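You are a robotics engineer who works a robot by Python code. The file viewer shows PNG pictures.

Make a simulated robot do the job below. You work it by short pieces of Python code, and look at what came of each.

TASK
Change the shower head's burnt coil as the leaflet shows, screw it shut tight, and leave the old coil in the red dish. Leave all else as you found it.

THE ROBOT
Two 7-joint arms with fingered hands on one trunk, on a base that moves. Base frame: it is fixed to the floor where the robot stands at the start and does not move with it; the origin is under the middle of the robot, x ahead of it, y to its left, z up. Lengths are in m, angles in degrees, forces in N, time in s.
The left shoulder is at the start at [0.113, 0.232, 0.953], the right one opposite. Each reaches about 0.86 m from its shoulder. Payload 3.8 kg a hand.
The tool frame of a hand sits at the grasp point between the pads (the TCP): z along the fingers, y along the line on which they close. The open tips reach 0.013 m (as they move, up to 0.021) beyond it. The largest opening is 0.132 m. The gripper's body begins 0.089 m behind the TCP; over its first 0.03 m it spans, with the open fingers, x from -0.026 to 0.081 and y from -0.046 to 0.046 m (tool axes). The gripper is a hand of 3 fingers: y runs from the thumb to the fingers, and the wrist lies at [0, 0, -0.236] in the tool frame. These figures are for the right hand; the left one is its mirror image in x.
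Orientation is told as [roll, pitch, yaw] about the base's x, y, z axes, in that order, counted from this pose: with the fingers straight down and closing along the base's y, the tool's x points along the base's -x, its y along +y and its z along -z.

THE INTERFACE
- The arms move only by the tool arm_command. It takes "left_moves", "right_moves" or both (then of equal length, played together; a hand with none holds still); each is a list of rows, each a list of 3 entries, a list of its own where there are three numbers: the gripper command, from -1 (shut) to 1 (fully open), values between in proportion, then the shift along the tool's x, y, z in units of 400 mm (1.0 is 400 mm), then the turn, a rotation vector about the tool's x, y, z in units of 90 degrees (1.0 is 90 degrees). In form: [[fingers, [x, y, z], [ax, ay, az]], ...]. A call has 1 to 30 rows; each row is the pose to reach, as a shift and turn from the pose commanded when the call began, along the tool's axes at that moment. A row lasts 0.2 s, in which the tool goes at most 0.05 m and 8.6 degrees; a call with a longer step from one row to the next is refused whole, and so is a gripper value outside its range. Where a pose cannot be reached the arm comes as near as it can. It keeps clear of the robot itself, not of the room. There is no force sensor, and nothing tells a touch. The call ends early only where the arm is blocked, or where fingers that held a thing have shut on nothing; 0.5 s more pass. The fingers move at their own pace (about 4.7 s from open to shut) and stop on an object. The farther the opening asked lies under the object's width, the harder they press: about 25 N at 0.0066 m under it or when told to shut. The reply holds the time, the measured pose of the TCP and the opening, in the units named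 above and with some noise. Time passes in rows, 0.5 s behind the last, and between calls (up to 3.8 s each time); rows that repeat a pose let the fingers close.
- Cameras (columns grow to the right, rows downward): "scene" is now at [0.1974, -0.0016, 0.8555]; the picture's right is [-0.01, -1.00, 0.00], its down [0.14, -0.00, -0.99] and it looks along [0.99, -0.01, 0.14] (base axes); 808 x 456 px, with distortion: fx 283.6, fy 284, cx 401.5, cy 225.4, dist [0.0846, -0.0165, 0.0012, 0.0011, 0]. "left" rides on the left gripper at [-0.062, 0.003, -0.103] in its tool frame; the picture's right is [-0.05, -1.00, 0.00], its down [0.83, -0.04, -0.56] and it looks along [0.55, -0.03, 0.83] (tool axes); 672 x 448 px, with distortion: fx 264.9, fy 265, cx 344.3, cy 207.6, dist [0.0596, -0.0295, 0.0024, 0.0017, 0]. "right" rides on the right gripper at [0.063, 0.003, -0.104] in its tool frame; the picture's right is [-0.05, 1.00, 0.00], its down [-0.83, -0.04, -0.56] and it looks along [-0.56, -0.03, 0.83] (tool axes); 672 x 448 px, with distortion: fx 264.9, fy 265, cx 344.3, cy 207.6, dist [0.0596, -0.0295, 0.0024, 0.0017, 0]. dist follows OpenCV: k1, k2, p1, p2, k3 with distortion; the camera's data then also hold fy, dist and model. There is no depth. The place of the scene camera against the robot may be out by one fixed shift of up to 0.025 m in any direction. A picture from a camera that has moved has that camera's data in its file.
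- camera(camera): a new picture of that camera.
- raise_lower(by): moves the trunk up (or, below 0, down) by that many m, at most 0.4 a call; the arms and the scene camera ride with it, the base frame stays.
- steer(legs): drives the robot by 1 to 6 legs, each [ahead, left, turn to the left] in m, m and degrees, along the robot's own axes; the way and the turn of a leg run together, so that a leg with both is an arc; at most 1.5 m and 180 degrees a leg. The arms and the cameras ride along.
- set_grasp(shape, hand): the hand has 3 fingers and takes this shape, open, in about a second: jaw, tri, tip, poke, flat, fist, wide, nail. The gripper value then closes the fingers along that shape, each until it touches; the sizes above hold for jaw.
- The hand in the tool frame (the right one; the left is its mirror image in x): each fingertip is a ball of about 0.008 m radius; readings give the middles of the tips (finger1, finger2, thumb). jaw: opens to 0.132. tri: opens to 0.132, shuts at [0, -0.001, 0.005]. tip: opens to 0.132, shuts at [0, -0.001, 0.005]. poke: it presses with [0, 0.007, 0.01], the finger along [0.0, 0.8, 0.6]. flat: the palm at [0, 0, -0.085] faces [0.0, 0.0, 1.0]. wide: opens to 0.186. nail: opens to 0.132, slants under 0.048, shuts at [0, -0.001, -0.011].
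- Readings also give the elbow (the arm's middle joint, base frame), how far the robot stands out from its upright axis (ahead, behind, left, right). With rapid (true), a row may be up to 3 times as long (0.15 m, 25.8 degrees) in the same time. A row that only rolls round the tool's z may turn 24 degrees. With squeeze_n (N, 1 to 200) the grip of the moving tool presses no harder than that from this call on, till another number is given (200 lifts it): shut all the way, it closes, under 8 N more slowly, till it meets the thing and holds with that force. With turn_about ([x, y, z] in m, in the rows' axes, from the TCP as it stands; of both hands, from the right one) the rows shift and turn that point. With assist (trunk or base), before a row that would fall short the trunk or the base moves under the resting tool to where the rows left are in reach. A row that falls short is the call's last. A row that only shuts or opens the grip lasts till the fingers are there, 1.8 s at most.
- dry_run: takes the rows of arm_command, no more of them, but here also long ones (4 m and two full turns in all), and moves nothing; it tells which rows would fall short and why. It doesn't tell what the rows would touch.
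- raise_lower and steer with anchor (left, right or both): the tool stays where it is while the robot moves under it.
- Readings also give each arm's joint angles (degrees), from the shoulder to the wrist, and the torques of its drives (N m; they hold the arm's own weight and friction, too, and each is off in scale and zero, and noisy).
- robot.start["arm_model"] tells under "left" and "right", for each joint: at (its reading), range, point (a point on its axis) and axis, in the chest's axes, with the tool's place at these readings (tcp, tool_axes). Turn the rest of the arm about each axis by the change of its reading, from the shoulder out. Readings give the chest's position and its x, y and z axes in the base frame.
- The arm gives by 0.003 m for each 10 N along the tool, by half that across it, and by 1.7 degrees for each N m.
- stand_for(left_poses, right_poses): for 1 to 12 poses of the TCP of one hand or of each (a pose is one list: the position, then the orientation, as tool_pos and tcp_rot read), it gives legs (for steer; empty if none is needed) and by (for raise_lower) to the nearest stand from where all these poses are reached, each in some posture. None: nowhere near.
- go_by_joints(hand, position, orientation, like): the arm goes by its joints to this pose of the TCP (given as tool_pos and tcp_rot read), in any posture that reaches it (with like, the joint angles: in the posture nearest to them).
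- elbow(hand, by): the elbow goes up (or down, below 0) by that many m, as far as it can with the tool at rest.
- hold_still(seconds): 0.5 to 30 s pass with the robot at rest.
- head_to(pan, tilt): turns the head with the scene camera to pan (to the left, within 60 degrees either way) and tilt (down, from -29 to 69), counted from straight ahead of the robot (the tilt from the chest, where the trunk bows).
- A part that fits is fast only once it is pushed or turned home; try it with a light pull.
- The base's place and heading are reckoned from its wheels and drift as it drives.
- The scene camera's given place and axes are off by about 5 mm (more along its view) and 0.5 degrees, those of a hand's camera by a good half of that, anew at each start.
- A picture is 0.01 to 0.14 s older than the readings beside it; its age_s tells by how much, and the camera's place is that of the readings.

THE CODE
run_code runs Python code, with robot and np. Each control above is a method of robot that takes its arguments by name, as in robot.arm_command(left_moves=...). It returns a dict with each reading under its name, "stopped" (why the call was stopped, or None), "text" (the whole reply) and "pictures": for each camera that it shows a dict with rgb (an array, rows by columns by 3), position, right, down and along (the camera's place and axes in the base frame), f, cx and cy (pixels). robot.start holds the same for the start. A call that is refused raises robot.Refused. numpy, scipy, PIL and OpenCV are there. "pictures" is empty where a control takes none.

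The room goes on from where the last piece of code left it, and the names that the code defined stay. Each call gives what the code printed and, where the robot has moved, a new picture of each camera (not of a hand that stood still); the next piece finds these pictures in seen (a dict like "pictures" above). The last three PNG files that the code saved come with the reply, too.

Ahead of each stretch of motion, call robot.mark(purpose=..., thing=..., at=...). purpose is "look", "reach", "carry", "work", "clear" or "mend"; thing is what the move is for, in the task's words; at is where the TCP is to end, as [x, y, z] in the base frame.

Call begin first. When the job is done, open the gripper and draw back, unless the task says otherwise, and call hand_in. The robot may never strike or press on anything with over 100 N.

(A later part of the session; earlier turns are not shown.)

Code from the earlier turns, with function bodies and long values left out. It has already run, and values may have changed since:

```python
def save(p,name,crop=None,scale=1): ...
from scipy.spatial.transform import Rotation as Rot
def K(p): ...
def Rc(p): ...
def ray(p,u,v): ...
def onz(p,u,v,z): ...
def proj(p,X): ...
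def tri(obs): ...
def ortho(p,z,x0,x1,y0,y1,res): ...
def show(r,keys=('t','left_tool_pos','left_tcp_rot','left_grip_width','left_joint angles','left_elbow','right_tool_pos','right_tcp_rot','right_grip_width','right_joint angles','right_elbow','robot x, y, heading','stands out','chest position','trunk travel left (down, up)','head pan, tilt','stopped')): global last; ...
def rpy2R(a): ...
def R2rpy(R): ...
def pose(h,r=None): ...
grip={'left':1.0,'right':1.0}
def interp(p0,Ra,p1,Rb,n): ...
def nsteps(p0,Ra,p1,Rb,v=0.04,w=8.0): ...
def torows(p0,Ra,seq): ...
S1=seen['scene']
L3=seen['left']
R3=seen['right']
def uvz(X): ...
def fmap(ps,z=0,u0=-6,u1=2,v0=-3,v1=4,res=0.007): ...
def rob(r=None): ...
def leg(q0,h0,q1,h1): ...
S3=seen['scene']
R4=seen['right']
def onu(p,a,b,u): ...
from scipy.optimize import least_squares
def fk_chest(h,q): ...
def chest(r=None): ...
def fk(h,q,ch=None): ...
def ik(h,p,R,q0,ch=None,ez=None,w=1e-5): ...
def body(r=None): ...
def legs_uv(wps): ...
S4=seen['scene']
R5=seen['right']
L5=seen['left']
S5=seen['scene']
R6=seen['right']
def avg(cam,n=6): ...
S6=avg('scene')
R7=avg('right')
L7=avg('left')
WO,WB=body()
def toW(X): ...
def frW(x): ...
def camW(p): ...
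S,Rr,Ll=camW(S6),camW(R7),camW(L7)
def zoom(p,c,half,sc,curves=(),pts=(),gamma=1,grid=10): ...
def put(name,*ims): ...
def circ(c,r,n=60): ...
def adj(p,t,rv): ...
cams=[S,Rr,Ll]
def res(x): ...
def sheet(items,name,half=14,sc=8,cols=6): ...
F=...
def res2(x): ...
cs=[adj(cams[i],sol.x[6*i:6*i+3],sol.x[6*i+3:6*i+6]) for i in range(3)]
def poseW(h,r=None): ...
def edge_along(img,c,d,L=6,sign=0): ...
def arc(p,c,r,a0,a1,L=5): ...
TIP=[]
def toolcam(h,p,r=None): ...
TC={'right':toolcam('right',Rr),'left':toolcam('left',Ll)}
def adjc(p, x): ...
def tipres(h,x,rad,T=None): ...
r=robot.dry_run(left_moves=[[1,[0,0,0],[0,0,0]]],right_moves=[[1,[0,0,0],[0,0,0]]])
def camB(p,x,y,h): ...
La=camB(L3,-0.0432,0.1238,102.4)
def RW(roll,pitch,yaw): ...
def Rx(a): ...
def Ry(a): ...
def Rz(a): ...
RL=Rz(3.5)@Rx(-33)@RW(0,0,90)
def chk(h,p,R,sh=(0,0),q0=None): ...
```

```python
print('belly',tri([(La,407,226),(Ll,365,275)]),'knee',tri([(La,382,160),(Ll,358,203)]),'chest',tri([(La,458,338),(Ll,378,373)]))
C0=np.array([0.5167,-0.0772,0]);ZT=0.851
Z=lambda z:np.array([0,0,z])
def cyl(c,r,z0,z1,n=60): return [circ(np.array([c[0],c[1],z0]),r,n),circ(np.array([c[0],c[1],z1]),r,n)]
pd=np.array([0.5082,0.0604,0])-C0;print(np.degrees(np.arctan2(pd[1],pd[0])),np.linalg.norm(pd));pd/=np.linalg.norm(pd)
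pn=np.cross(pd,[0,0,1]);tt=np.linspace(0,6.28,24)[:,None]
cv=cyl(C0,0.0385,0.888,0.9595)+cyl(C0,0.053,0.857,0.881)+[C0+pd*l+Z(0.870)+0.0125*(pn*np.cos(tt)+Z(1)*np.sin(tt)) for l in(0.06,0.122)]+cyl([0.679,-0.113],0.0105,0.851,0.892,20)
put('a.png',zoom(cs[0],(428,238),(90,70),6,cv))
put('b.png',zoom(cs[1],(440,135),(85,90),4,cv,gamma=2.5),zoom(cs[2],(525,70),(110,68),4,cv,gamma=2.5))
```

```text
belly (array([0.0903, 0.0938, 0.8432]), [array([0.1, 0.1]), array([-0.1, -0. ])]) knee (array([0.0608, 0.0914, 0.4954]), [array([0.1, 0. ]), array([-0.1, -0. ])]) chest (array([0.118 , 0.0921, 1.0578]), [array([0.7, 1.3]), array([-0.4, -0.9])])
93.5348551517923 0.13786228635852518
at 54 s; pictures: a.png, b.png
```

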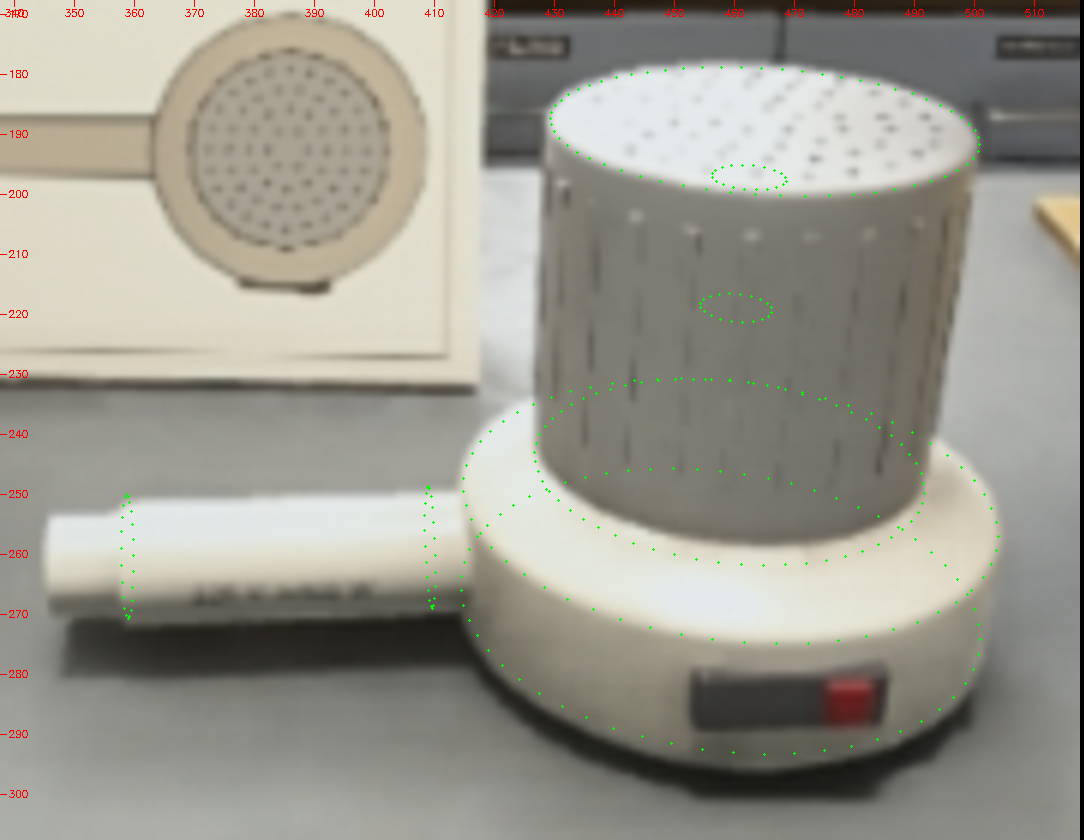

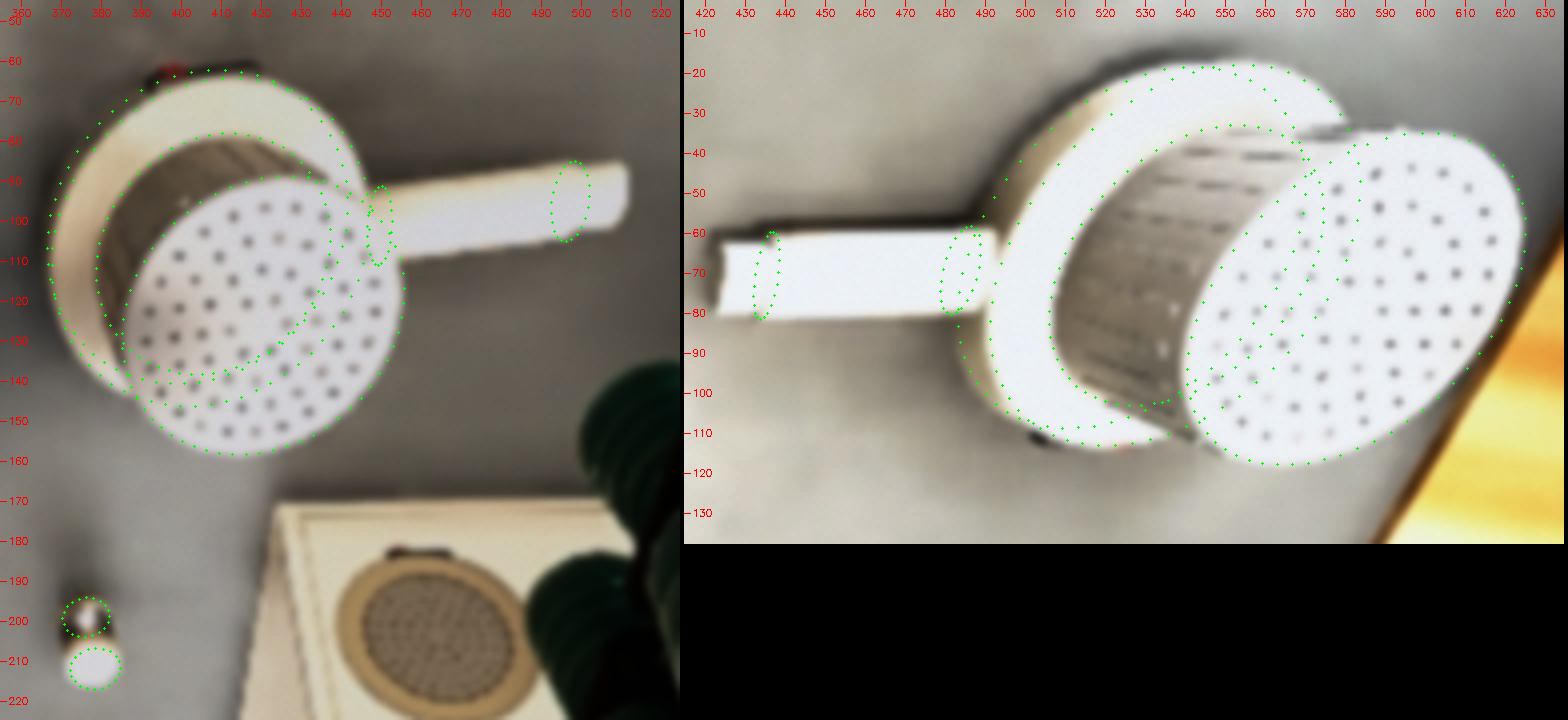

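```python
rd7=last
robot.mark(purpose="reach",thing="shower head",at=list(frW([0.604,-0.14,1.158])))
r=robot.steer(legs=[[0.12,0.02,0]]);show(r,('t','stopped'))
r=robot.head_to(pan=-10,tilt=35);show(r);print(toW(rob()[0]))
```

```text
t 59.0
stopped stopped in leg 1: the robot was blocked (the scanner: something stands in the base's way); the commanded pose is now the measured one
>> stopped in leg 1: the robot was blocked (the scanner: something stands in the base's way); the commanded pose is now the measured one
t 60.2
left_tool_pos [-4.4774, -0.654, 1.1557]
left_tcp_rot [0.1, 0.0, 110.6]
left_grip_width 0.1321
left_joint angles [111.8, 57.0, -74.2, 84.9, -69.7, 101.7, -35.4]
left_elbow [-4.6153, -0.9109, 1.3183]
right_tool_pos [-4.1748, -0.5431, 1.1568]
right_tcp_rot [0.0, 0.1, 110.6]
right_grip_width 0.132
right_joint angles [114.1, 58.0, -77.5, 85.4, -67.8, 100.2, 143.9]
right_elbow [-3.9018, -0.6492, 1.33]
robot x, y, heading [-4.1587, -1.0494, 110.6]
stands out [0.569, 0.28, 0.448, 0.451]
chest position [-4.1524, -1.0615, 1.1812]
trunk travel left (down, up) [-0.477, 0.004]
head pan, tilt [-10.0, 34.9]
stopped None
[0.0939 0.0189 0.    ]
at 60 s; pictures: scene, right, left
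```

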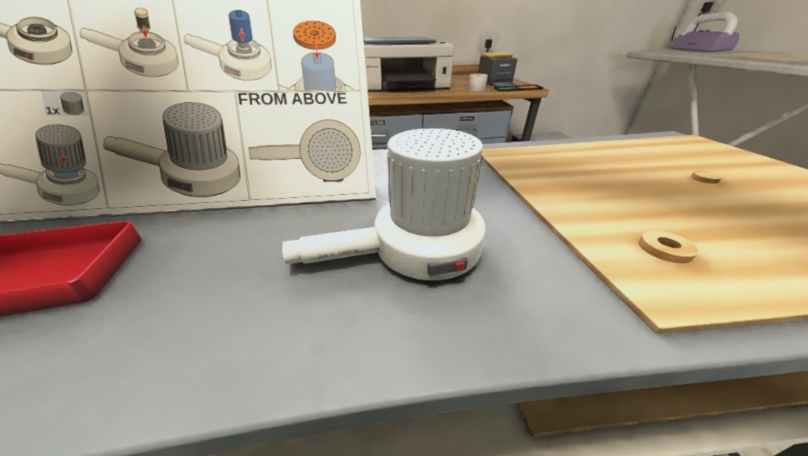

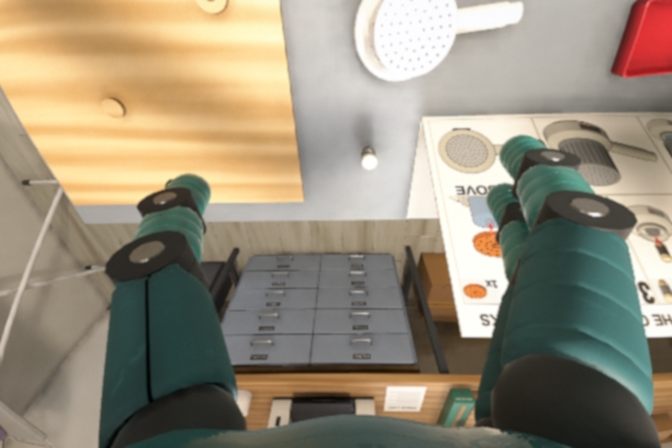

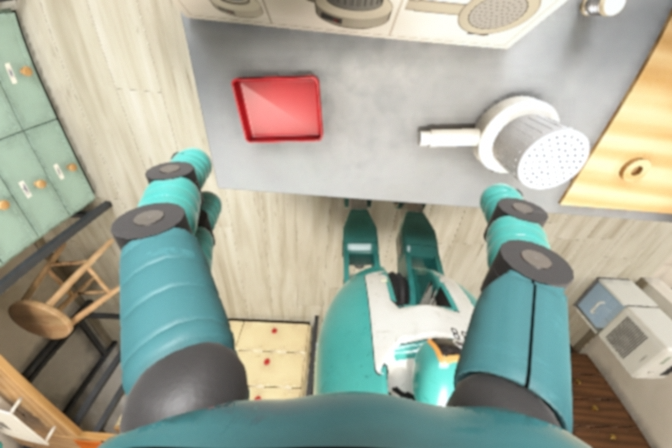

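```python
def snap(cam,n=4):
    p=camW(avg(cam,n));p['name']=cam;p['rd']=last;return p
for p,n in zip(cams,('scene','right','left')): p['name']=n;p['rd']=rd7
cams+= [snap('scene'),snap('right'),snap('left')]
G={'cap':[(3,435,142.5),(4,414.5,40),(5,553,160.5)],'pipe':[(3,284.5,251.5),(4,521,12),(5,419,138.5)],'washer':[(3,669.5,242),(5,637,170.5)],
'bc':[(3,660,328),(5,562,205)],'bf':[(3,478,150),(4,303,202)],'l1':[(4,461,336)],'l2':[(3,375,197),(4,423,117),(5,507,48)],'red':[(3,461,264)],'coil':[(1,377.6,210.7),(4,369,162),(5,612,5)],'sd':[(0,741,239),(1,151,164.5),(3,707,175),(4,112,107)]}
sheet([(cams[c],u,v,n+str(c)) for n in G for c,u,v in G[n]],'a.png')
```

```text
at 60 s; pictures: a.png
```

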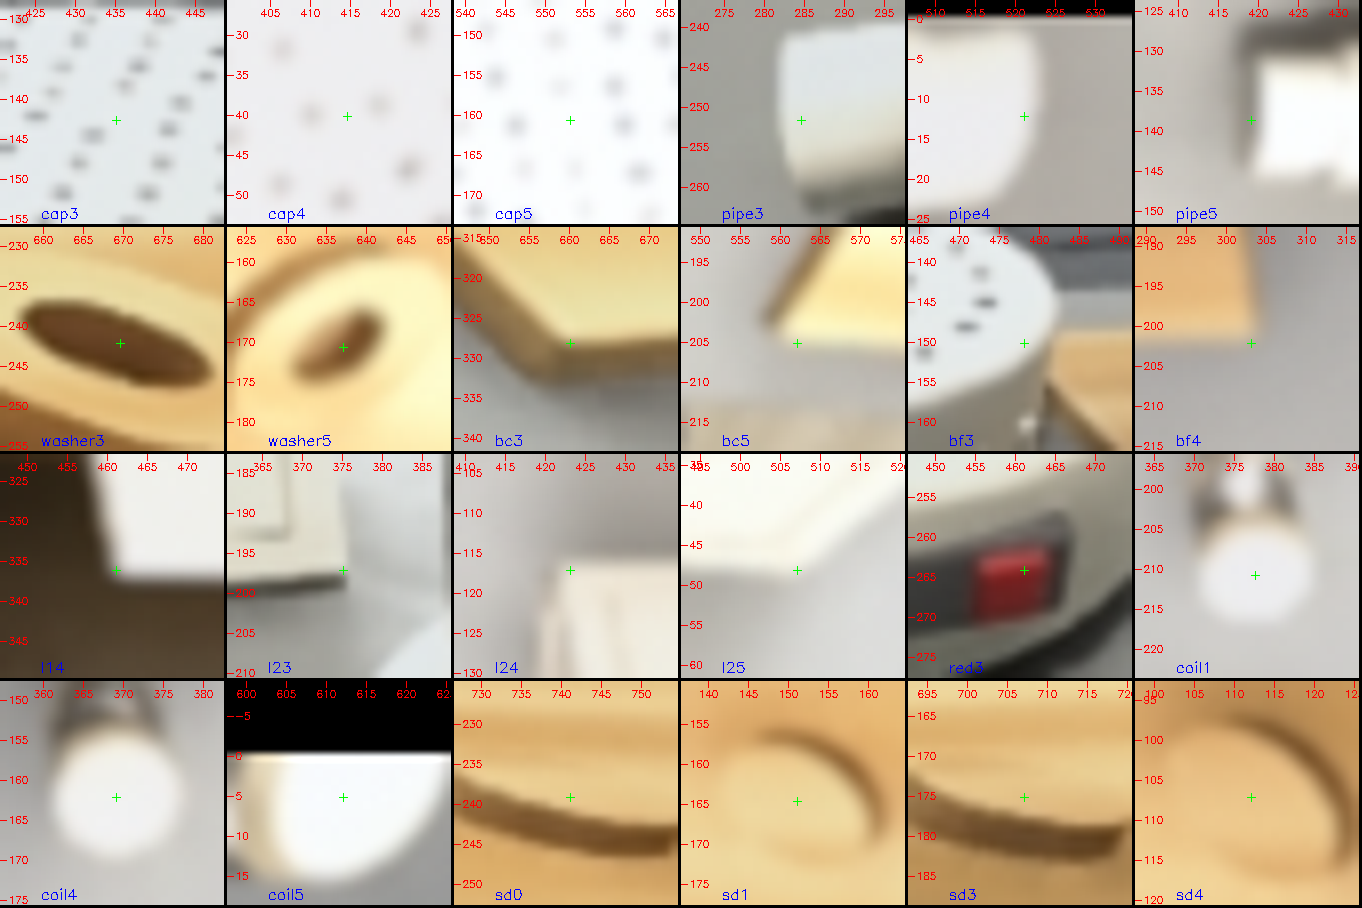

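```python
G={'cap':[(3,435.0,142.6),(4,414.3,31.3),(5,552.5,161.5)],'pipe':[(3,283.5,251.6),(4,520,11.7),(5,419,138.0)],'washer':[(3,669.2,242.1),(5,636.2,170.2)],
'bc':[(3,659.5,327.7),(5,560.3,205.2)],'bf':[(4,303.8,201.5)],'l1':[(4,460.7,336.7)],'l2':[(3,375.3,197.5),(4,421.8,115.8),(5,507,49.2)],'red':[(3,459.4,262.7)],'coil':[(1,377.5,210.6),(4,369,162.3)]}
for n in G: F[n]=F.get(n,[])+G[n]
names=list(F)
TC['right']['position']=np.array([0.063,0.0033,-0.1037]);TC['left']['position']=np.array([-0.062,0.003,-0.1033])
def unpack(x):
    return dict(sh=x[:3],scene=x[3:9],right=x[9:15],left=x[15:21],drift=x[21:24],rad=0.008+x[24])
def cal(p,c=None):
    c=c or CAL;q=adjc(p,c[p['name']])
    if p['name']=='scene': q['position']=q['position']+c['sh']
    return q
NP=25+6*6
sig=np.array([.013]*3+[.003,.003,.006]+[.006]*3+([.003,.003,.005]+[.004]*3)*2+[.003,.003,.004,.0005]+([.0007]*3+[.0015]*3)*6)
def allc(x):
    c=unpack(x);out=[]
    for i,p in enumerate(cams):
        q=adjc(cal(p,c),x[25+6*i:31+6*i])
        if i<3:
            d=c['drift'];q=adj(q,np.array([d[0],d[1],0])+np.cross([0,0,d[2]],q['position']),[0,0,d[2]])
        out.append(q)
    return out
def res3(x):
    c=unpack(x);cs=allc(x);X=x[NP:].reshape(-1,3);e=[]
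    for i,n in enumerate(names):
        for k,u,v in F[n]: e+=list((proj(cs[k],X[i])-[u,v])/(0.3 if n in('cap','washer') else 0.6))
    e.append((X[3,2]-X[4,2])/0.0005)
    return np.concatenate([e,x[:NP]/sig,tipres('right',c['right'],c['rad'])/0.001,tipres('left',c['left'],c['rad'])/0.001])
X0=np.array([tri([(cams[c],u,v) for c,u,v in F[n]])[0] for n in names])
sol=least_squares(res3,np.concatenate([np.zeros(NP),X0.ravel()]),loss='soft_l1')
CAL=unpack(sol.x);print(CAL);PX=dict(zip(names,sol.x[NP:].reshape(-1,3)));print(PX);print(sol.fun[:140].round(1))
cs=allc(sol.x)
print('dish',[onz(cs[5],*uv,0.879) for uv in[(232,79),(319,75),(324,140),(246,142)]],tri([(cs[5],318,76),(cs[3],130,222)]))
```

```text
{'sh': array([-0.0136, -0.0101, -0.0036]), 'scene': array([ 0.0006,  0.0011, -0.0061, -0.0032,  0.0001, -0.0042]), 'right': array([-0.0018,  0.0027,  0.0007, -0.0016, -0.0061, -0.0026]), 'left': array([-0.002 , -0.0012, -0.0096,  0.0004, -0.0036,  0.0019]), 'drift': array([-0.0008, -0.0003, -0.0018]), 'rad': np.float64(0.007860452230890134)}
{'cap': array([ 0.5203, -0.0812,  0.9569]), 'pipe': array([0.5119, 0.0594, 0.8649]), 'washer': array([ 0.4713, -0.3054,  0.8598]), 'bc': array([ 0.395 , -0.2229,  0.8505]), 'bf': array([ 0.7722, -0.2371,  0.8505]), 'l1': array([ 0.7816, -0.0426,  1.1062]), 'l2': array([ 0.631 , -0.0367,  0.847 ]), 'red': array([ 0.4643, -0.0943,  0.8696]), 'coil': array([ 0.6838, -0.1193,  0.8863])}
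[-0.   1.7  0.   0.3  0.5  0.2 -0.3 -0.3  0.3 -1.   0.4 -1.3 -0.9 -0.3
 -0.1 -0.2 -0.1  0.5 -0.   0.  -0.8  0.9 -0.1  0.7  0.2 -0.1 -0.1 -0.2
 -0.3 -0.3 -0.4  0.2  0.6  0.6 -0.1 -0.8 -0.5 -0.1 -0.7 -0.4  0.5  0.2
 -0.8 -1.7  0.4 -0.3  0.2 -0.3  0.2  0.2  0.   0.  -0.2  0.   0.2 -0.
  0.2 -0.  -0.  -0.1  0.3 -0.3 -0.2  1.1 -1.   0.4  0.1  0.2  1.3  0.5
  0.5  0.1  0.1 -0.  -0.1  0.   0.1 -1.  -0.8 -0.3  0.2  0.4 -1.  -0.5
  0.  -0.7 -0.6  0.9  0.1 -0.4 -1.5 -0.7 -0.7 -0.4 -1.9  0.1 -0.9  0.5
 -0.3 -0.1 -0.4 -0.3  0.   0.4  0.2 -0.2  0.1 -0.3 -0.   0.2 -0.1  0.2
 -0.1  0.2 -0.1  0.   0.3  0.  -1.  -0.5  0.  -0.3 -0.3  0.1 -0.1  0.1
  0.3 -0.5 -0.3 -0.2 -0.2  0.   0.3 -0.6 -0.5  0.2  1.1 -0.4  0.2 -0. ]
dish [array([0.5844, 0.3264, 0.879 ]), array([0.595, 0.212, 0.879]), array([0.5082, 0.2053, 0.879 ]), array([0.4993, 0.3223, 0.879 ])] (array([0.5908, 0.2159, 0.8635]), [array([-1. ,  0.7]), array([ 2.2, -0.4])])
at 60 s; pictures: none, as the robot has not moved
```

```python
CMD={};DLOG={'left':[],'right':[]}
for h,k in(('left',5),('right',4)):
    p,R=poseW(h);pf,Rf,_=fk(h,last[h+'_joint angles']);pc=cams[k]['position']-R@TC[h]['position']
    print(h,p,toW(pf),pc,R2rpy(R),R2rpy(WB.T@Rf))
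    CMD[h]=((p+toW(pf)+pc)/3,RW(0,0,R2rpy(R)[2]))
def gv(w): return float(np.clip(2*w/0.132-1,-1,1))
def path(h,wps,start=None):
    # wps: (pos,R,opening or None, v, w)
    p,R=start or CMD[h];g=grip[h];out=[]
    for wp in wps:
        p1=p if wp[0] is None else np.array(wp[0],float);R1=R if wp[1] is None else wp[1]
        if len(wp)>2 and wp[2] is not None: g=gv(wp[2])
        v=wp[3] if len(wp)>3 else 0.035;w=wp[4] if len(wp)>4 else 8.0
        out+=[(a,b,g) for a,b in interp(p,R,p1,R1,nsteps(p,R,p1,R1,v,w))];p,R=p1,R1
    return out
def status(r,hs=('left','right')):
    for h in hs:
        p,R=poseW(h,r);d=p-CMD[h][0];dr=np.degrees(Rot.from_matrix(R@CMD[h][1].T).as_rotvec())
        print(h,'cmd',CMD[h][0],'d mm',(d*1000).round(1),'drot',dr.round(1),'rpy',R2rpy(R).round(1),'w',r[h+'_grip_width'],'\n   j',r[h+'_joint angles'],'tq',r[h+'_joint torques'],'\n   tips',r[h+'_fingertips'])
    show(r,('t','stopped'));print('chest',toW(r['chest position']))
def go(left=None,right=None,dry=False,quiet=False,**kw):
    global last
    seqs={h:list(q) for h,q in(('left',left),('right',right)) if q}
    n=max(len(q) for q in seqs.values())
    for q in seqs.values(): q+=[q[-1]]*(n-len(q))
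    rows={h+'_moves':torows(*CMD[h],q) for h,q in seqs.items()}
    if dry: print(n,robot.dry_run(**rows)['text'].split('\n')[0:3]);return
    r=robot.arm_command(**rows,**kw);last=r
    short=bool(r['stopped']) or 'short' in r['text']
    for h,q in seqs.items():
        grip[h]=q[-1][2];CMD[h]=poseW(h,r) if short else (q[-1][0].copy(),q[-1][1].copy())
        DLOG[h].append((r['t'],poseW(h,r)[0]-CMD[h][0]))
    if short: print('SHORT')
    if not quiet or short: status(r,tuple(seqs))
    if short: raise RuntimeError('call ended short')
    return r
C0=np.array([0.5203,-0.0812,0]);ZT=0.847
pd=np.array([0.5119,0.0594,0])-C0;pd/=np.linalg.norm(pd)
RL=Rz(3.4)@Rx(-33)@RW(0,0,90)
PL=C0+0.1*pd+Z(0.866)
pl_=path('left',[(PL-0.055*RL[:,2],RL,0.05,0.03)])
pr_=path('right',[(C0+Z(0.995),RW(0,0,10),0.102,0.015)])
go(pl_,pr_,dry=True)
robot.mark(purpose="reach",thing="shower head (its pipe and its cap)",at=list(frW(C0+Z(0.995))))
r=go(pl_,pr_)
```

```text
left [0.5767 0.1764 1.1557] [0.5768 0.1755 1.1562] [0.5771 0.1758 1.1573] [ 0.1  0.  -0.2] [-0.0432  0.0028 -0.1826]
right [ 0.5729 -0.1459  1.1568] [ 0.5736 -0.1465  1.1591] [ 0.5737 -0.1467  1.158 ] [-0.   0.1 -0.2] [-0.0045 -0.0488 -0.1066]
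13 ['every row is in reach', 'left fingertips at the last pose, as now bent (base frame): [[-4.311, -0.74, 0.901], [-4.292, -0.732, 0.914], [-4.363, -0.6, 0.908]]', 'right fingertips at the last pose, as now bent (base frame): [[-4.274, -0.664, 0.991], [-4.286, -0.644, 0.991], [-4.152, -0.578, 0.992]]']
left cmd [0.5126 0.0485 0.9121] d mm [-1.2  0.5 -1.3] drot [0.1 0.  0.2] rpy [-0.  32.9 93.6] w 0.0497 
   j [86.5, 57.9, -86.9, 111.5, -82.6, 41.4, 69.3] tq [14.83, 4.75, 6.62, 0.77, 0.07, -0.38, 0.11] 
   tips [[-0.0118, 0.0326, 0.0045], [0.0117, 0.0328, 0.0044], [0.0002, -0.0342, 0.0043]]
right cmd [ 0.5203 -0.0812  0.995 ] d mm [-0.1 -0.1 -0.9] drot [ 0.  -0.2  0. ] rpy [ 0.  -0.2 10. ] w 0.1007 
   j [101.3, 52.2, -81.9, 105.4, -79.7, 82.7, 153.3] tq [14.64, 4.29, 6.61, -0.29, 0.07, 0.14, 0.1] 
   tips [[0.0131, 0.0583, 0.0051], [-0.0123, 0.0594, 0.0052], [-0.0007, -0.0598, 0.0041]]
t 63.7
stopped None
>> left joints allow a turn about the tool's z of: [240.0, -210.0]
>> right joints allow a turn about the tool's z of: [20.0, -320.0]
chest [0.0798 0.0173 1.1817]
at 64 s; pictures: scene, right, left
```

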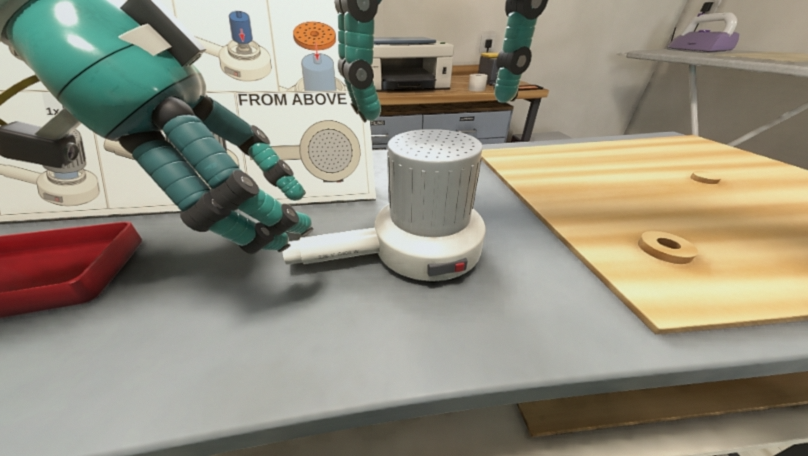

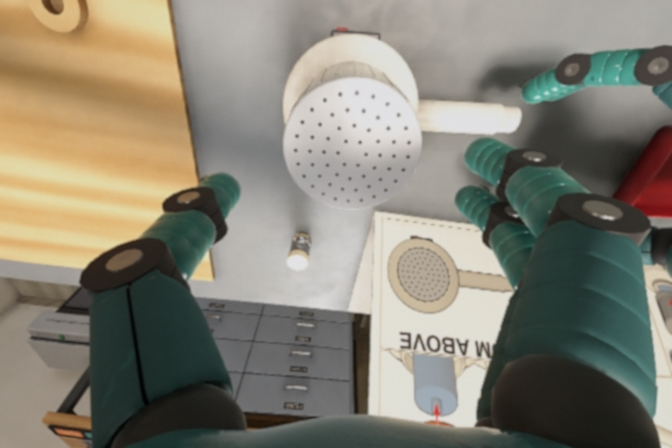

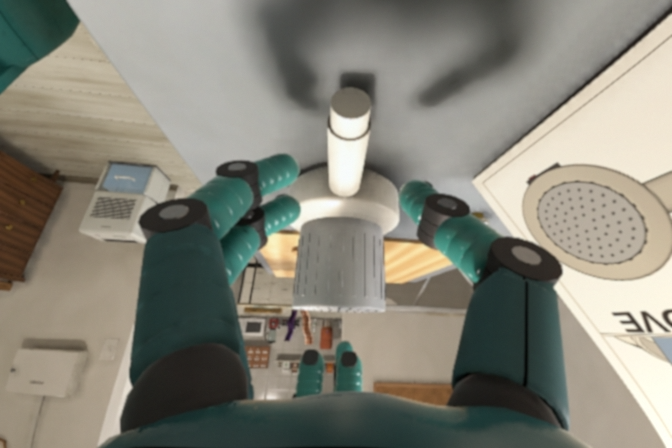

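```python
def handcam(h,p,pose_=None):
    t,R=pose_ or CMD[h];q=dict(p);q['position']=t+R@TC[h]['position']
    for k in('right','down','along'):q[k]=R@TC[h][k]
    return q
def snap(cam,n=4):
    p=camW(avg(cam,n));p['name']=cam;p['rd']=last;p['cmd']={h:CMD[h] for h in CMD}
    if cam!='scene':
        q=handcam(cam,p);p['dgiven']=p['position']-q['position']
        rv=Rot.from_matrix(Rc(p)@Rc(q).T).as_rotvec();p['drot']=np.degrees(rv)
        q['dgiven']=p['dgiven'];q['drot']=p['drot'];p=adj(q,0.3*p['dgiven'],0.5*rv)
    return p
def snap3(): return [snap(c) for c in('scene','right','left')]
def ball(p,x,r=0.008,n=30):
    d=x-p['position'];d/=np.linalg.norm(d);a=np.cross(d,[0.3,0.5,0.8]);a/=np.linalg.norm(a);b=np.cross(d,a)
    tt=np.linspace(0,6.283,n)[:,None];return x+r*(a*np.cos(tt)+b*np.sin(tt))
def tipsW(h,p): 
    t,R=p['cmd'][h];return [t+R@np.array(x) for x in p['rd'][h+'_fingertips']]
cams+=snap3()
print(cams[7]['dgiven'],cams[7]['drot'],cams[8]['dgiven'],cams[8]['drot'],cams[6]['position']-cams[3]['position'])
pn=np.cross(pd,[0,0,1]);tt=np.linspace(0,6.28,24)[:,None]
cv=cyl(C0,0.039,0.889,0.957)+cyl(C0,0.054,0.853,0.877)+[C0+pd*l+Z(0.865)+0.012*(pn*np.cos(tt)+Z(1)*np.sin(tt)) for l in(0.06,0.125)]+cyl(PX['coil'],0.0105,0.847,0.886,20)
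a,b,c=[cal(p) for p in cams[6:9]]
tp=tipsW('left',a)+tipsW('right',a)
put('a.png',zoom(a,(400,180),(135,105),5,cv+[ball(a,x) for x in tp]))
put('b.png',zoom(b,(380,150),(190,130),4,cv+[ball(b,x) for x in tp],[PX['cap'],PX['l2']]))
put('c.png',zoom(c,(370,225),(125,150),4,cv+[ball(c,x) for x in tp],[PX['pipe'],PX['l2']]))
```

```text
[ 0.002   0.0007 -0.0003] [-0.1617 -0.1023 -0.18  ] [ 0.0009  0.0002 -0.0007] [ 0.0434 -0.0818  0.0991] [ 0.0001 -0.0001  0.0008]
at 64 s; pictures: a.png, b.png, c.png
```

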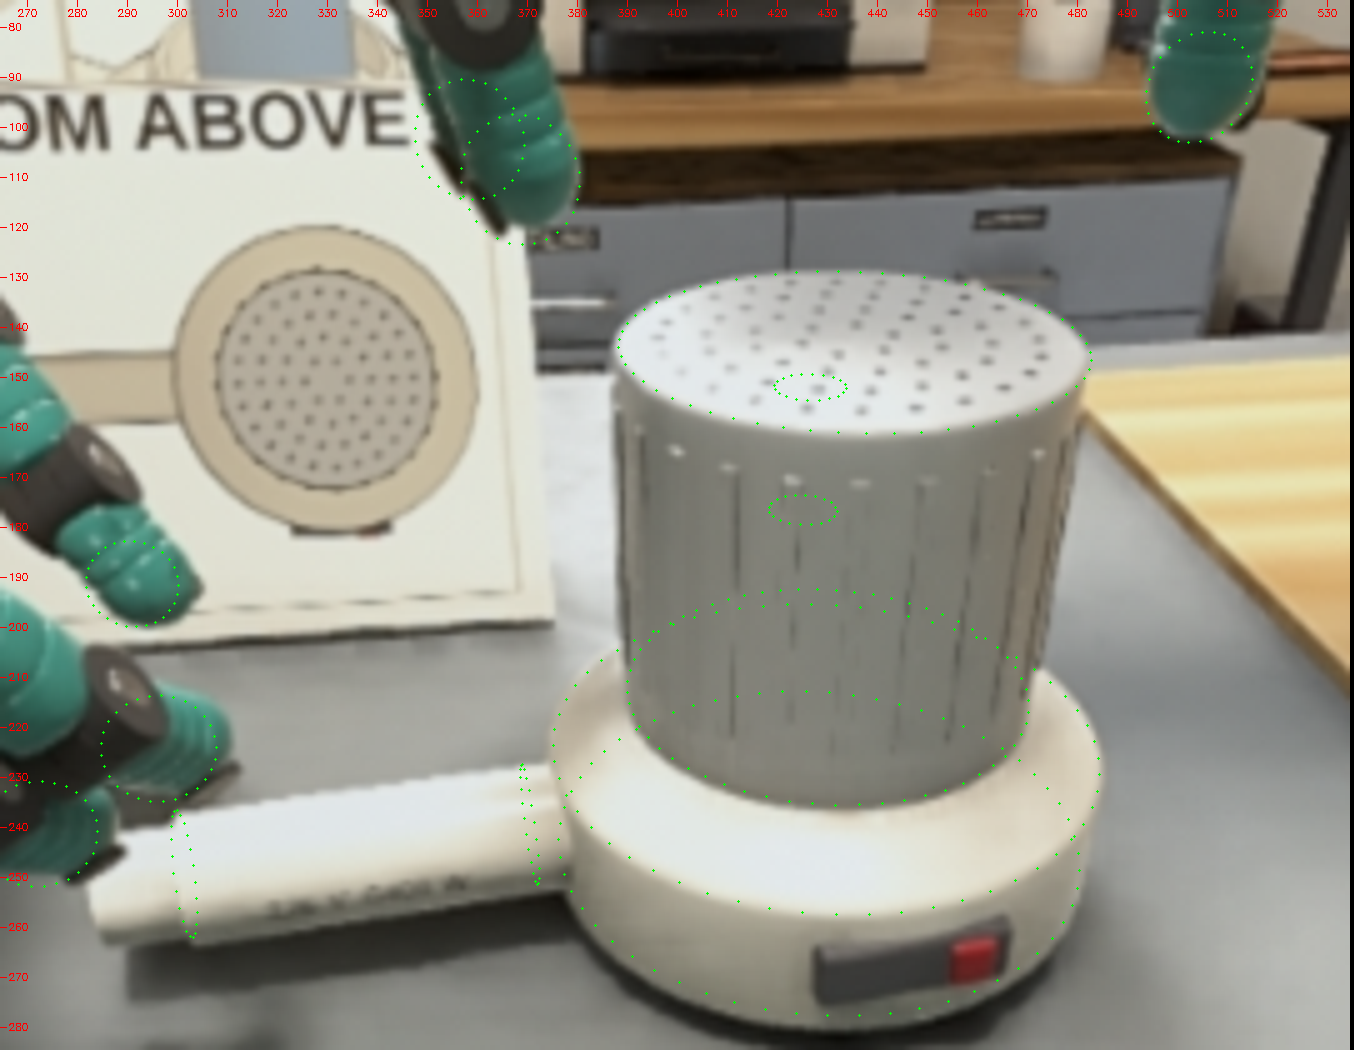

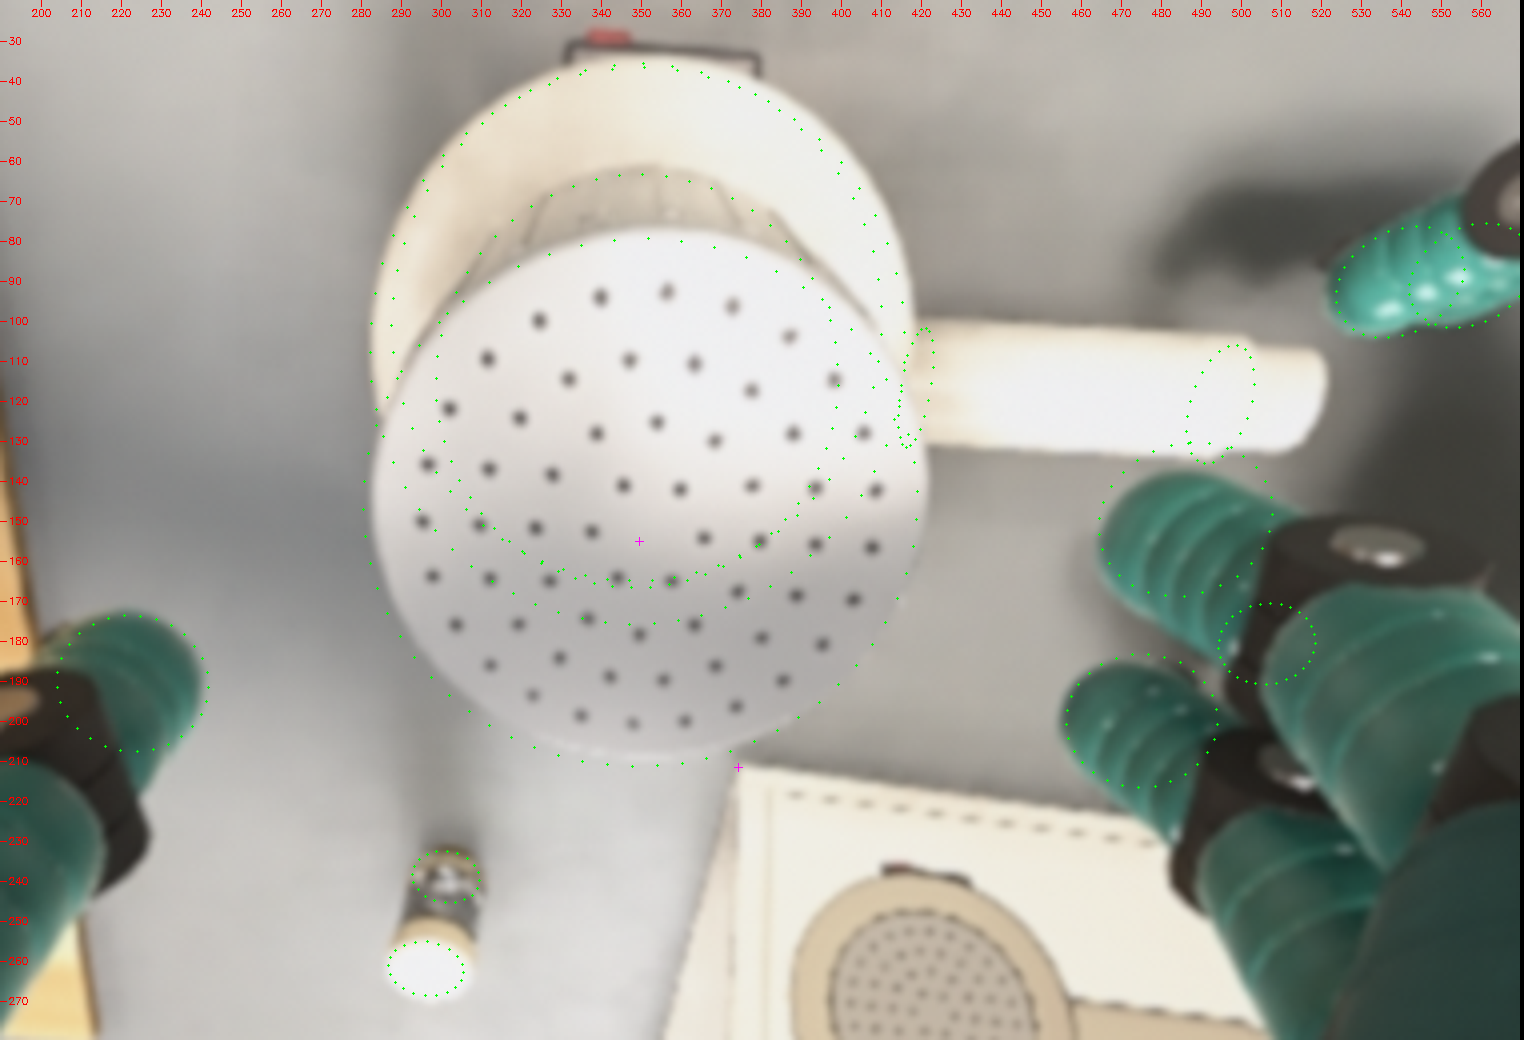

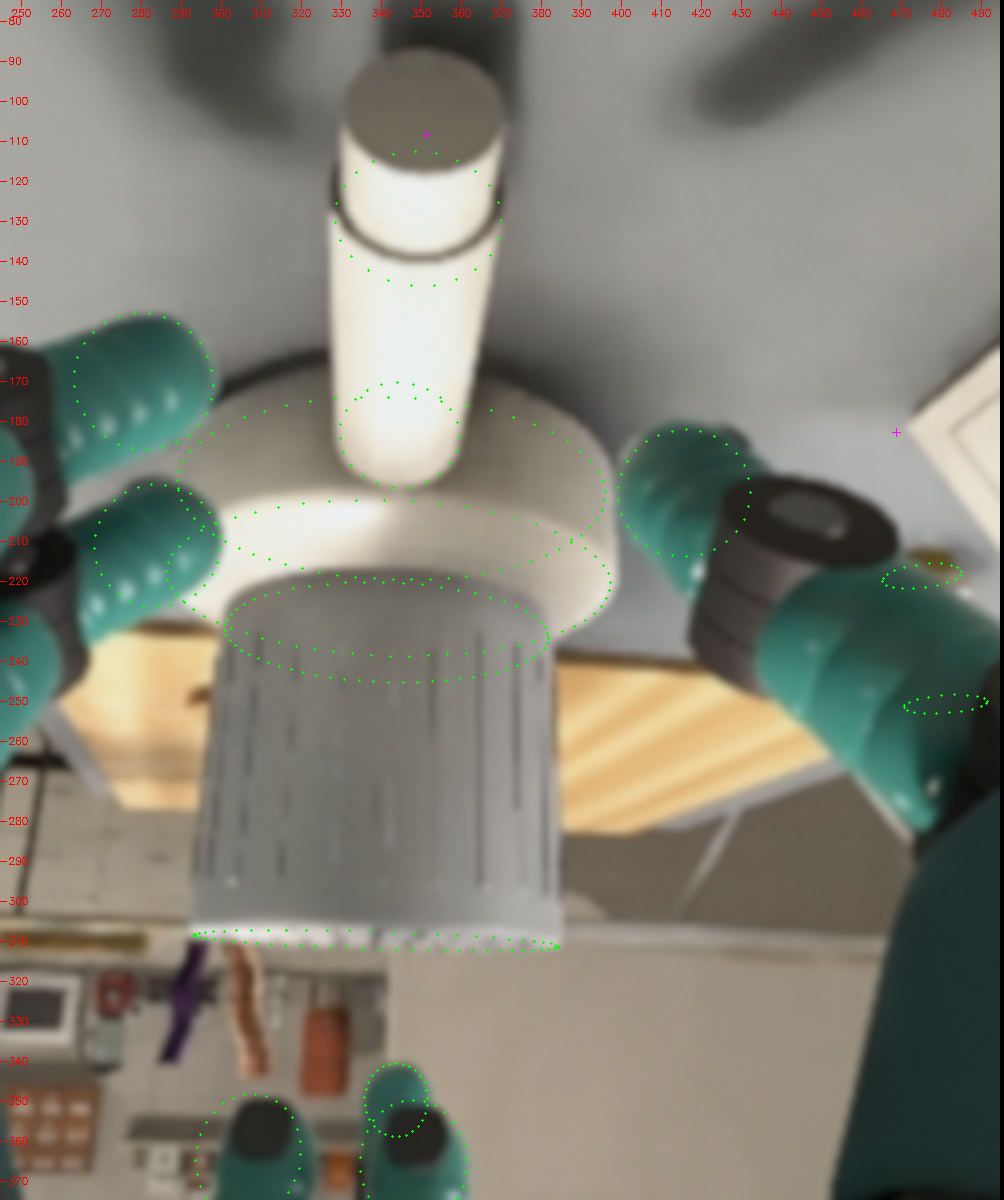

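```python
G={'cap':[(7,351.8,153.3),(6,435.0,142.9)],'l2':[(7,374,210.5),(8,471.5,181.5),(6,375.3,197.8)],'pipe':[(8,350.3,103.0),(7,515.5,120)],'red':[(7,341.8,29)],'coil':[(7,297,262)],
 'rt':[(6,504.3,91),(8,344.5,350)],'rf1':[(6,368.3,108),(8,309.5,361.5)],'lt':[(6,294,190.5),(8,416.3,196.5)],'lf2':[(6,299,222.5),(7,538,89),(8,284,210)]}
for n in G: F[n]=F.get(n,[])+G[n]
PRI={'rt':tp[5],'rf1':tp[3],'lt':tp[2],'lf2':tp[1]}
ft=last
for h,p,i,c,r,a0,a1 in [('right',cams[7],2,(221,191),19,-10,110),('right',cams[7],0,(484,157),19,70,190),('right',cams[7],1,(472,202),17,80,190),
    ('left',cams[8],0,(281,170),17,-30,110),('left',cams[8],1,(284,210),16,-30,100),('left',cams[8],2,(416,197),17,70,200)]:
    TIP.append((h,np.array(ft[h+'_fingertips'][i]),arc(p,c,r,a0,a1,3)))
def bundle():
    global NP,sig,names,sol,CAL,PX,cs
    names=list(F);NP=25+6*len(cams)
    sig=np.array([.013]*3+[.003,.003,.006]+[.006]*3+([.003,.003,.005]+[.004]*3)*2+[.003,.003,.004,.0005]+([.0007]*3+[.0015]*3)*len(cams))
    X0=np.array([tri([(cal(cams[c]),u,v) for c,u,v in F[n]])[0] for n in names])
    def f(x):
        X=dict(zip(names,x[NP:].reshape(-1,3)))
        return np.concatenate([res3(x)]+[(X[n]-PRI[n])/0.001 for n in PRI])
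    x0=np.zeros(NP);x0[:25]=sol.x[:25]
    sol=least_squares(f,np.concatenate([x0,X0.ravel()]),loss='soft_l1')
    CAL=unpack(sol.x);print(CAL);PX=dict(zip(names,sol.x[NP:].reshape(-1,3)));print(PX);print(np.abs(sol.fun).max(),np.std(sol.fun))
    print({n:(1000*(PX[n]-PRI[n])).round(1) for n in PRI});print((sol.x[25:NP].reshape(-1,6)*1000).round(1))
    cs=allc(sol.x)
bundle()
```

```text
{'sh': array([-0.0138, -0.0094, -0.0048]), 'scene': array([ 0.0011,  0.0019, -0.007 ,  0.0001, -0.0033, -0.0033]), 'right': array([-0.0025,  0.0025,  0.0007, -0.003 , -0.0013, -0.0032]), 'left': array([-0.0014, -0.0009, -0.0096,  0.0015, -0.0064,  0.0001]), 'drift': array([-0.0014, -0.0002, -0.0016]), 'rad': np.float64(0.00788448673079346)}
{'cap': array([ 0.5198, -0.0802,  0.9561]), 'pipe': array([0.5109, 0.0611, 0.8644]), 'washer': array([ 0.4712, -0.3045,  0.8582]), 'bc': array([ 0.3946, -0.2221,  0.8489]), 'bf': array([ 0.7734, -0.2355,  0.849 ]), 'l1': array([ 0.7813, -0.0413,  1.1065]), 'l2': array([ 0.6311, -0.0351,  0.8466]), 'red': array([ 0.4639, -0.0935,  0.8683]), 'coil': array([ 0.6832, -0.1177,  0.8873]), 'rt': array([ 0.5316, -0.1393,  0.991 ]), 'rf1': array([ 0.4987, -0.0251,  0.9897]), 'lt': array([0.5472, 0.0473, 0.9082]), 'lf2': array([0.4802, 0.0336, 0.9147])}
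1.9420552371442346 0.62455300106556
{'rt': array([0.2, 0.7, 0.1]), 'rf1': array([ 1.4,  0.9, -0.2]), 'lt': array([ 0.3, -0.8, -0.5]), 'lf2': array([-0.3, -0.8, -0.1])}
[[ 0.2  0.1  0.3 -0.4  0.4 -0.2]
 [-0.1 -0.1 -0.1  0.5 -0.4  0.9]
 [-0.4  0.   0.2 -0.  -0.9 -1.4]
 [-0.1 -0.2 -0.5  0.1 -0.5  0.4]
 [ 0.4 -0.6 -0.5  0.2 -0.1 -0. ]
 [-0.2 -0.2 -0.3  0.1  1.4 -0.7]
 [-0.1  0.1  0.1  0.3 -0.1 -0.4]
 [-0.4  0.3  0.2 -0.6 -0.1  0.6]
 [-0.5  0.5  0.3  0.1 -1.  -0.3]]
at 64 s; pictures: none, as the robot has not moved
```

```python
C0=np.array([0.5197,-0.0803,0]);ZT=0.846
pd=np.array([0.5109,0.0611,0])-C0;pd/=np.linalg.norm(pd)
PL=C0+0.098*pd+Z(0.8688)
robot.mark(purpose="reach",thing="shower head (its pipe and its cap)",at=list(frW(C0+Z(0.943))))
r=go(path('left',[(PL,RL,0.05,0.012),(None,None,0),(None,None,0)]),path('right',[(C0+Z(0.943),None,0.102,0.011),(None,None,0),(None,None,0)]))
```

```text
left cmd [0.5136 0.0175 0.8688] d mm [-1.5 -0.3 -0.4] drot [0.1 0.  0.1] rpy [-0.  32.9 93.5] w 0.0201 
   j [85.3, 50.7, -90.3, 107.2, -88.6, 37.5, 73.5] tq [15.7, 4.53, 6.18, 1.07, 0.0, -0.37, 0.1] 
   tips [[-0.0122, 0.0175, 0.0049], [0.0123, 0.0159, 0.0053], [0.0004, -0.0167, 0.0034]]
right cmd [ 0.5197 -0.0803  0.943 ] d mm [-1.6  0.8  1.9] drot [ 0.  -0.2  0. ] rpy [ 0.  -0.2 10. ] w 0.0695 
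   j [97.1, 50.5, -84.5, 106.2, -85.1, 78.6, 155.0] tq [14.53, 4.5, 6.77, 0.16, 0.19, 0.35, 0.12] 
   tips [[0.0126, 0.0434, 0.0048], [-0.0117, 0.0422, 0.005], [0.0001, -0.0447, 0.0041]]
t 67.3
stopped None
>> left joints allow a turn about the tool's z of: [240.0, -100.0]
>> right joints allow a turn about the tool's z of: [20.0, -320.0]
chest [0.0807 0.0173 1.1812]
at 67 s; pictures: scene, right, left
```

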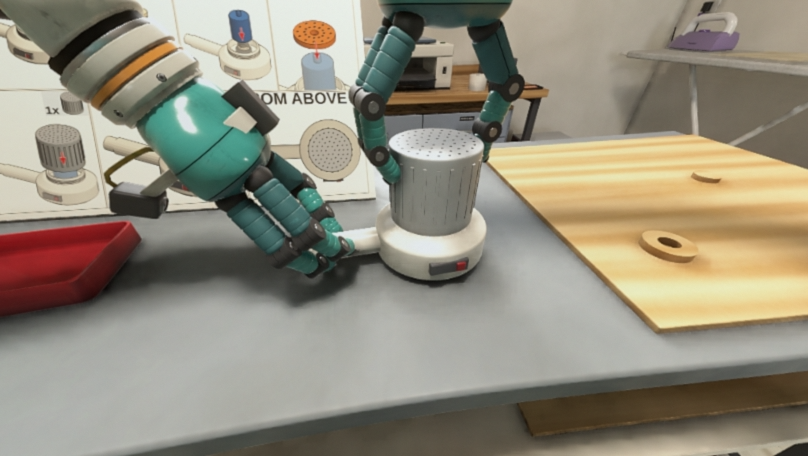

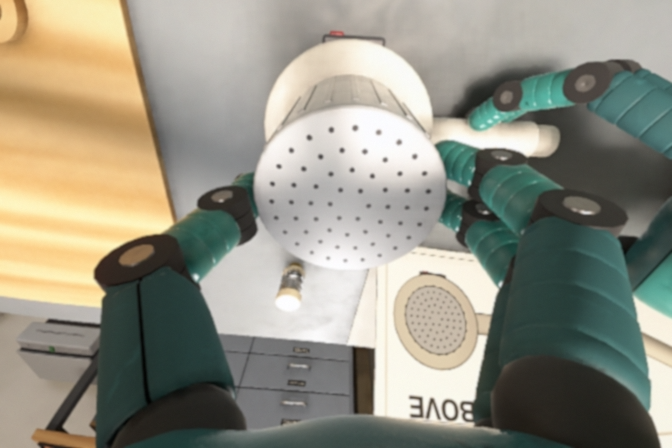

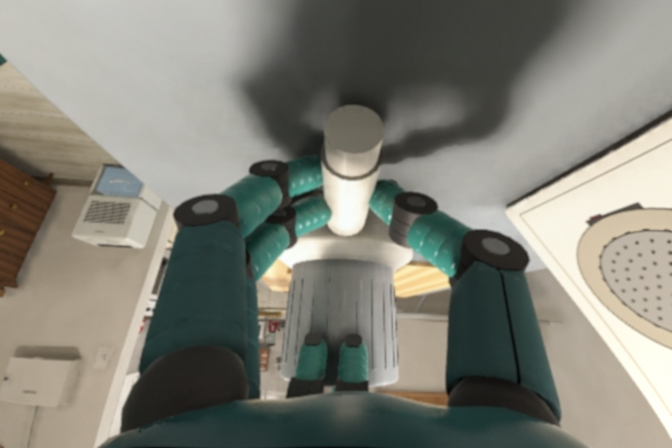

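```python
A0=snap3()
def screw(h,deg,pitch,step=8.0,w=None,dz=0):
    p,R=CMD[h];n=int(np.ceil(abs(deg)/step-1e-6));g=grip[h] if w is None else gv(w)
    return [(p+Z((pitch*deg/360+dz)*i/n),Rz(deg*i/n)@R,g) for i in range(1,n+1)]
robot.mark(purpose="work",thing="shower head's cap (unscrew)",at=list(frW(C0+Z(0.945))))
r=go(right=screw('right',96,0.003));status(r,('left',))
A1=snap3()
put('a.png',zoom(A0[0],(420,215),(85,80),4),zoom(A1[0],(420,215),(85,80),4))
put('b.png',zoom(A0[2],(345,250),(90,150),3),zoom(A1[2],(345,250),(90,150),3))
```

```text
right cmd [ 0.5197 -0.0803  0.9438] d mm [-0.4  0.1  0.3] drot [0.2 0.1 0.2] rpy [  0.   -0.2 106.2] w 0.0695 
   j [95.8, 50.6, -82.7, 106.1, -85.5, 79.7, 58.6] tq [14.44, 4.0, 6.64, 0.33, 0.05, 0.32, 0.03] 
   tips [[0.0126, 0.0434, 0.0048], [-0.0117, 0.0422, 0.005], [0.0001, -0.0447, 0.0041]]
t 70.1
stopped None
>> right joints allow a turn about the tool's z of: [110.0, -230.0]
chest [0.0808 0.0172 1.1809]
left cmd [0.5136 0.0175 0.8688] d mm [-1.8 -0.4 -0.3] drot [-0.   0.   0.1] rpy [ 0.  33.  93.5] w 0.0199 
   j [85.3, 50.7, -90.3, 107.2, -88.5, 37.6, 73.5] tq [15.46, 5.75, 6.08, 1.38, -0.04, -0.34, 0.02] 
   tips [[-0.0124, 0.0186, 0.0052], [0.0123, 0.0159, 0.0053], [0.0004, -0.0167, 0.0034]]
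t 70.1
stopped None
>> right joints allow a turn about the tool's z of: [110.0, -230.0]
chest [0.0808 0.0172 1.1809]
at 70 s; pictures: scene, right, a.png, b.png
```

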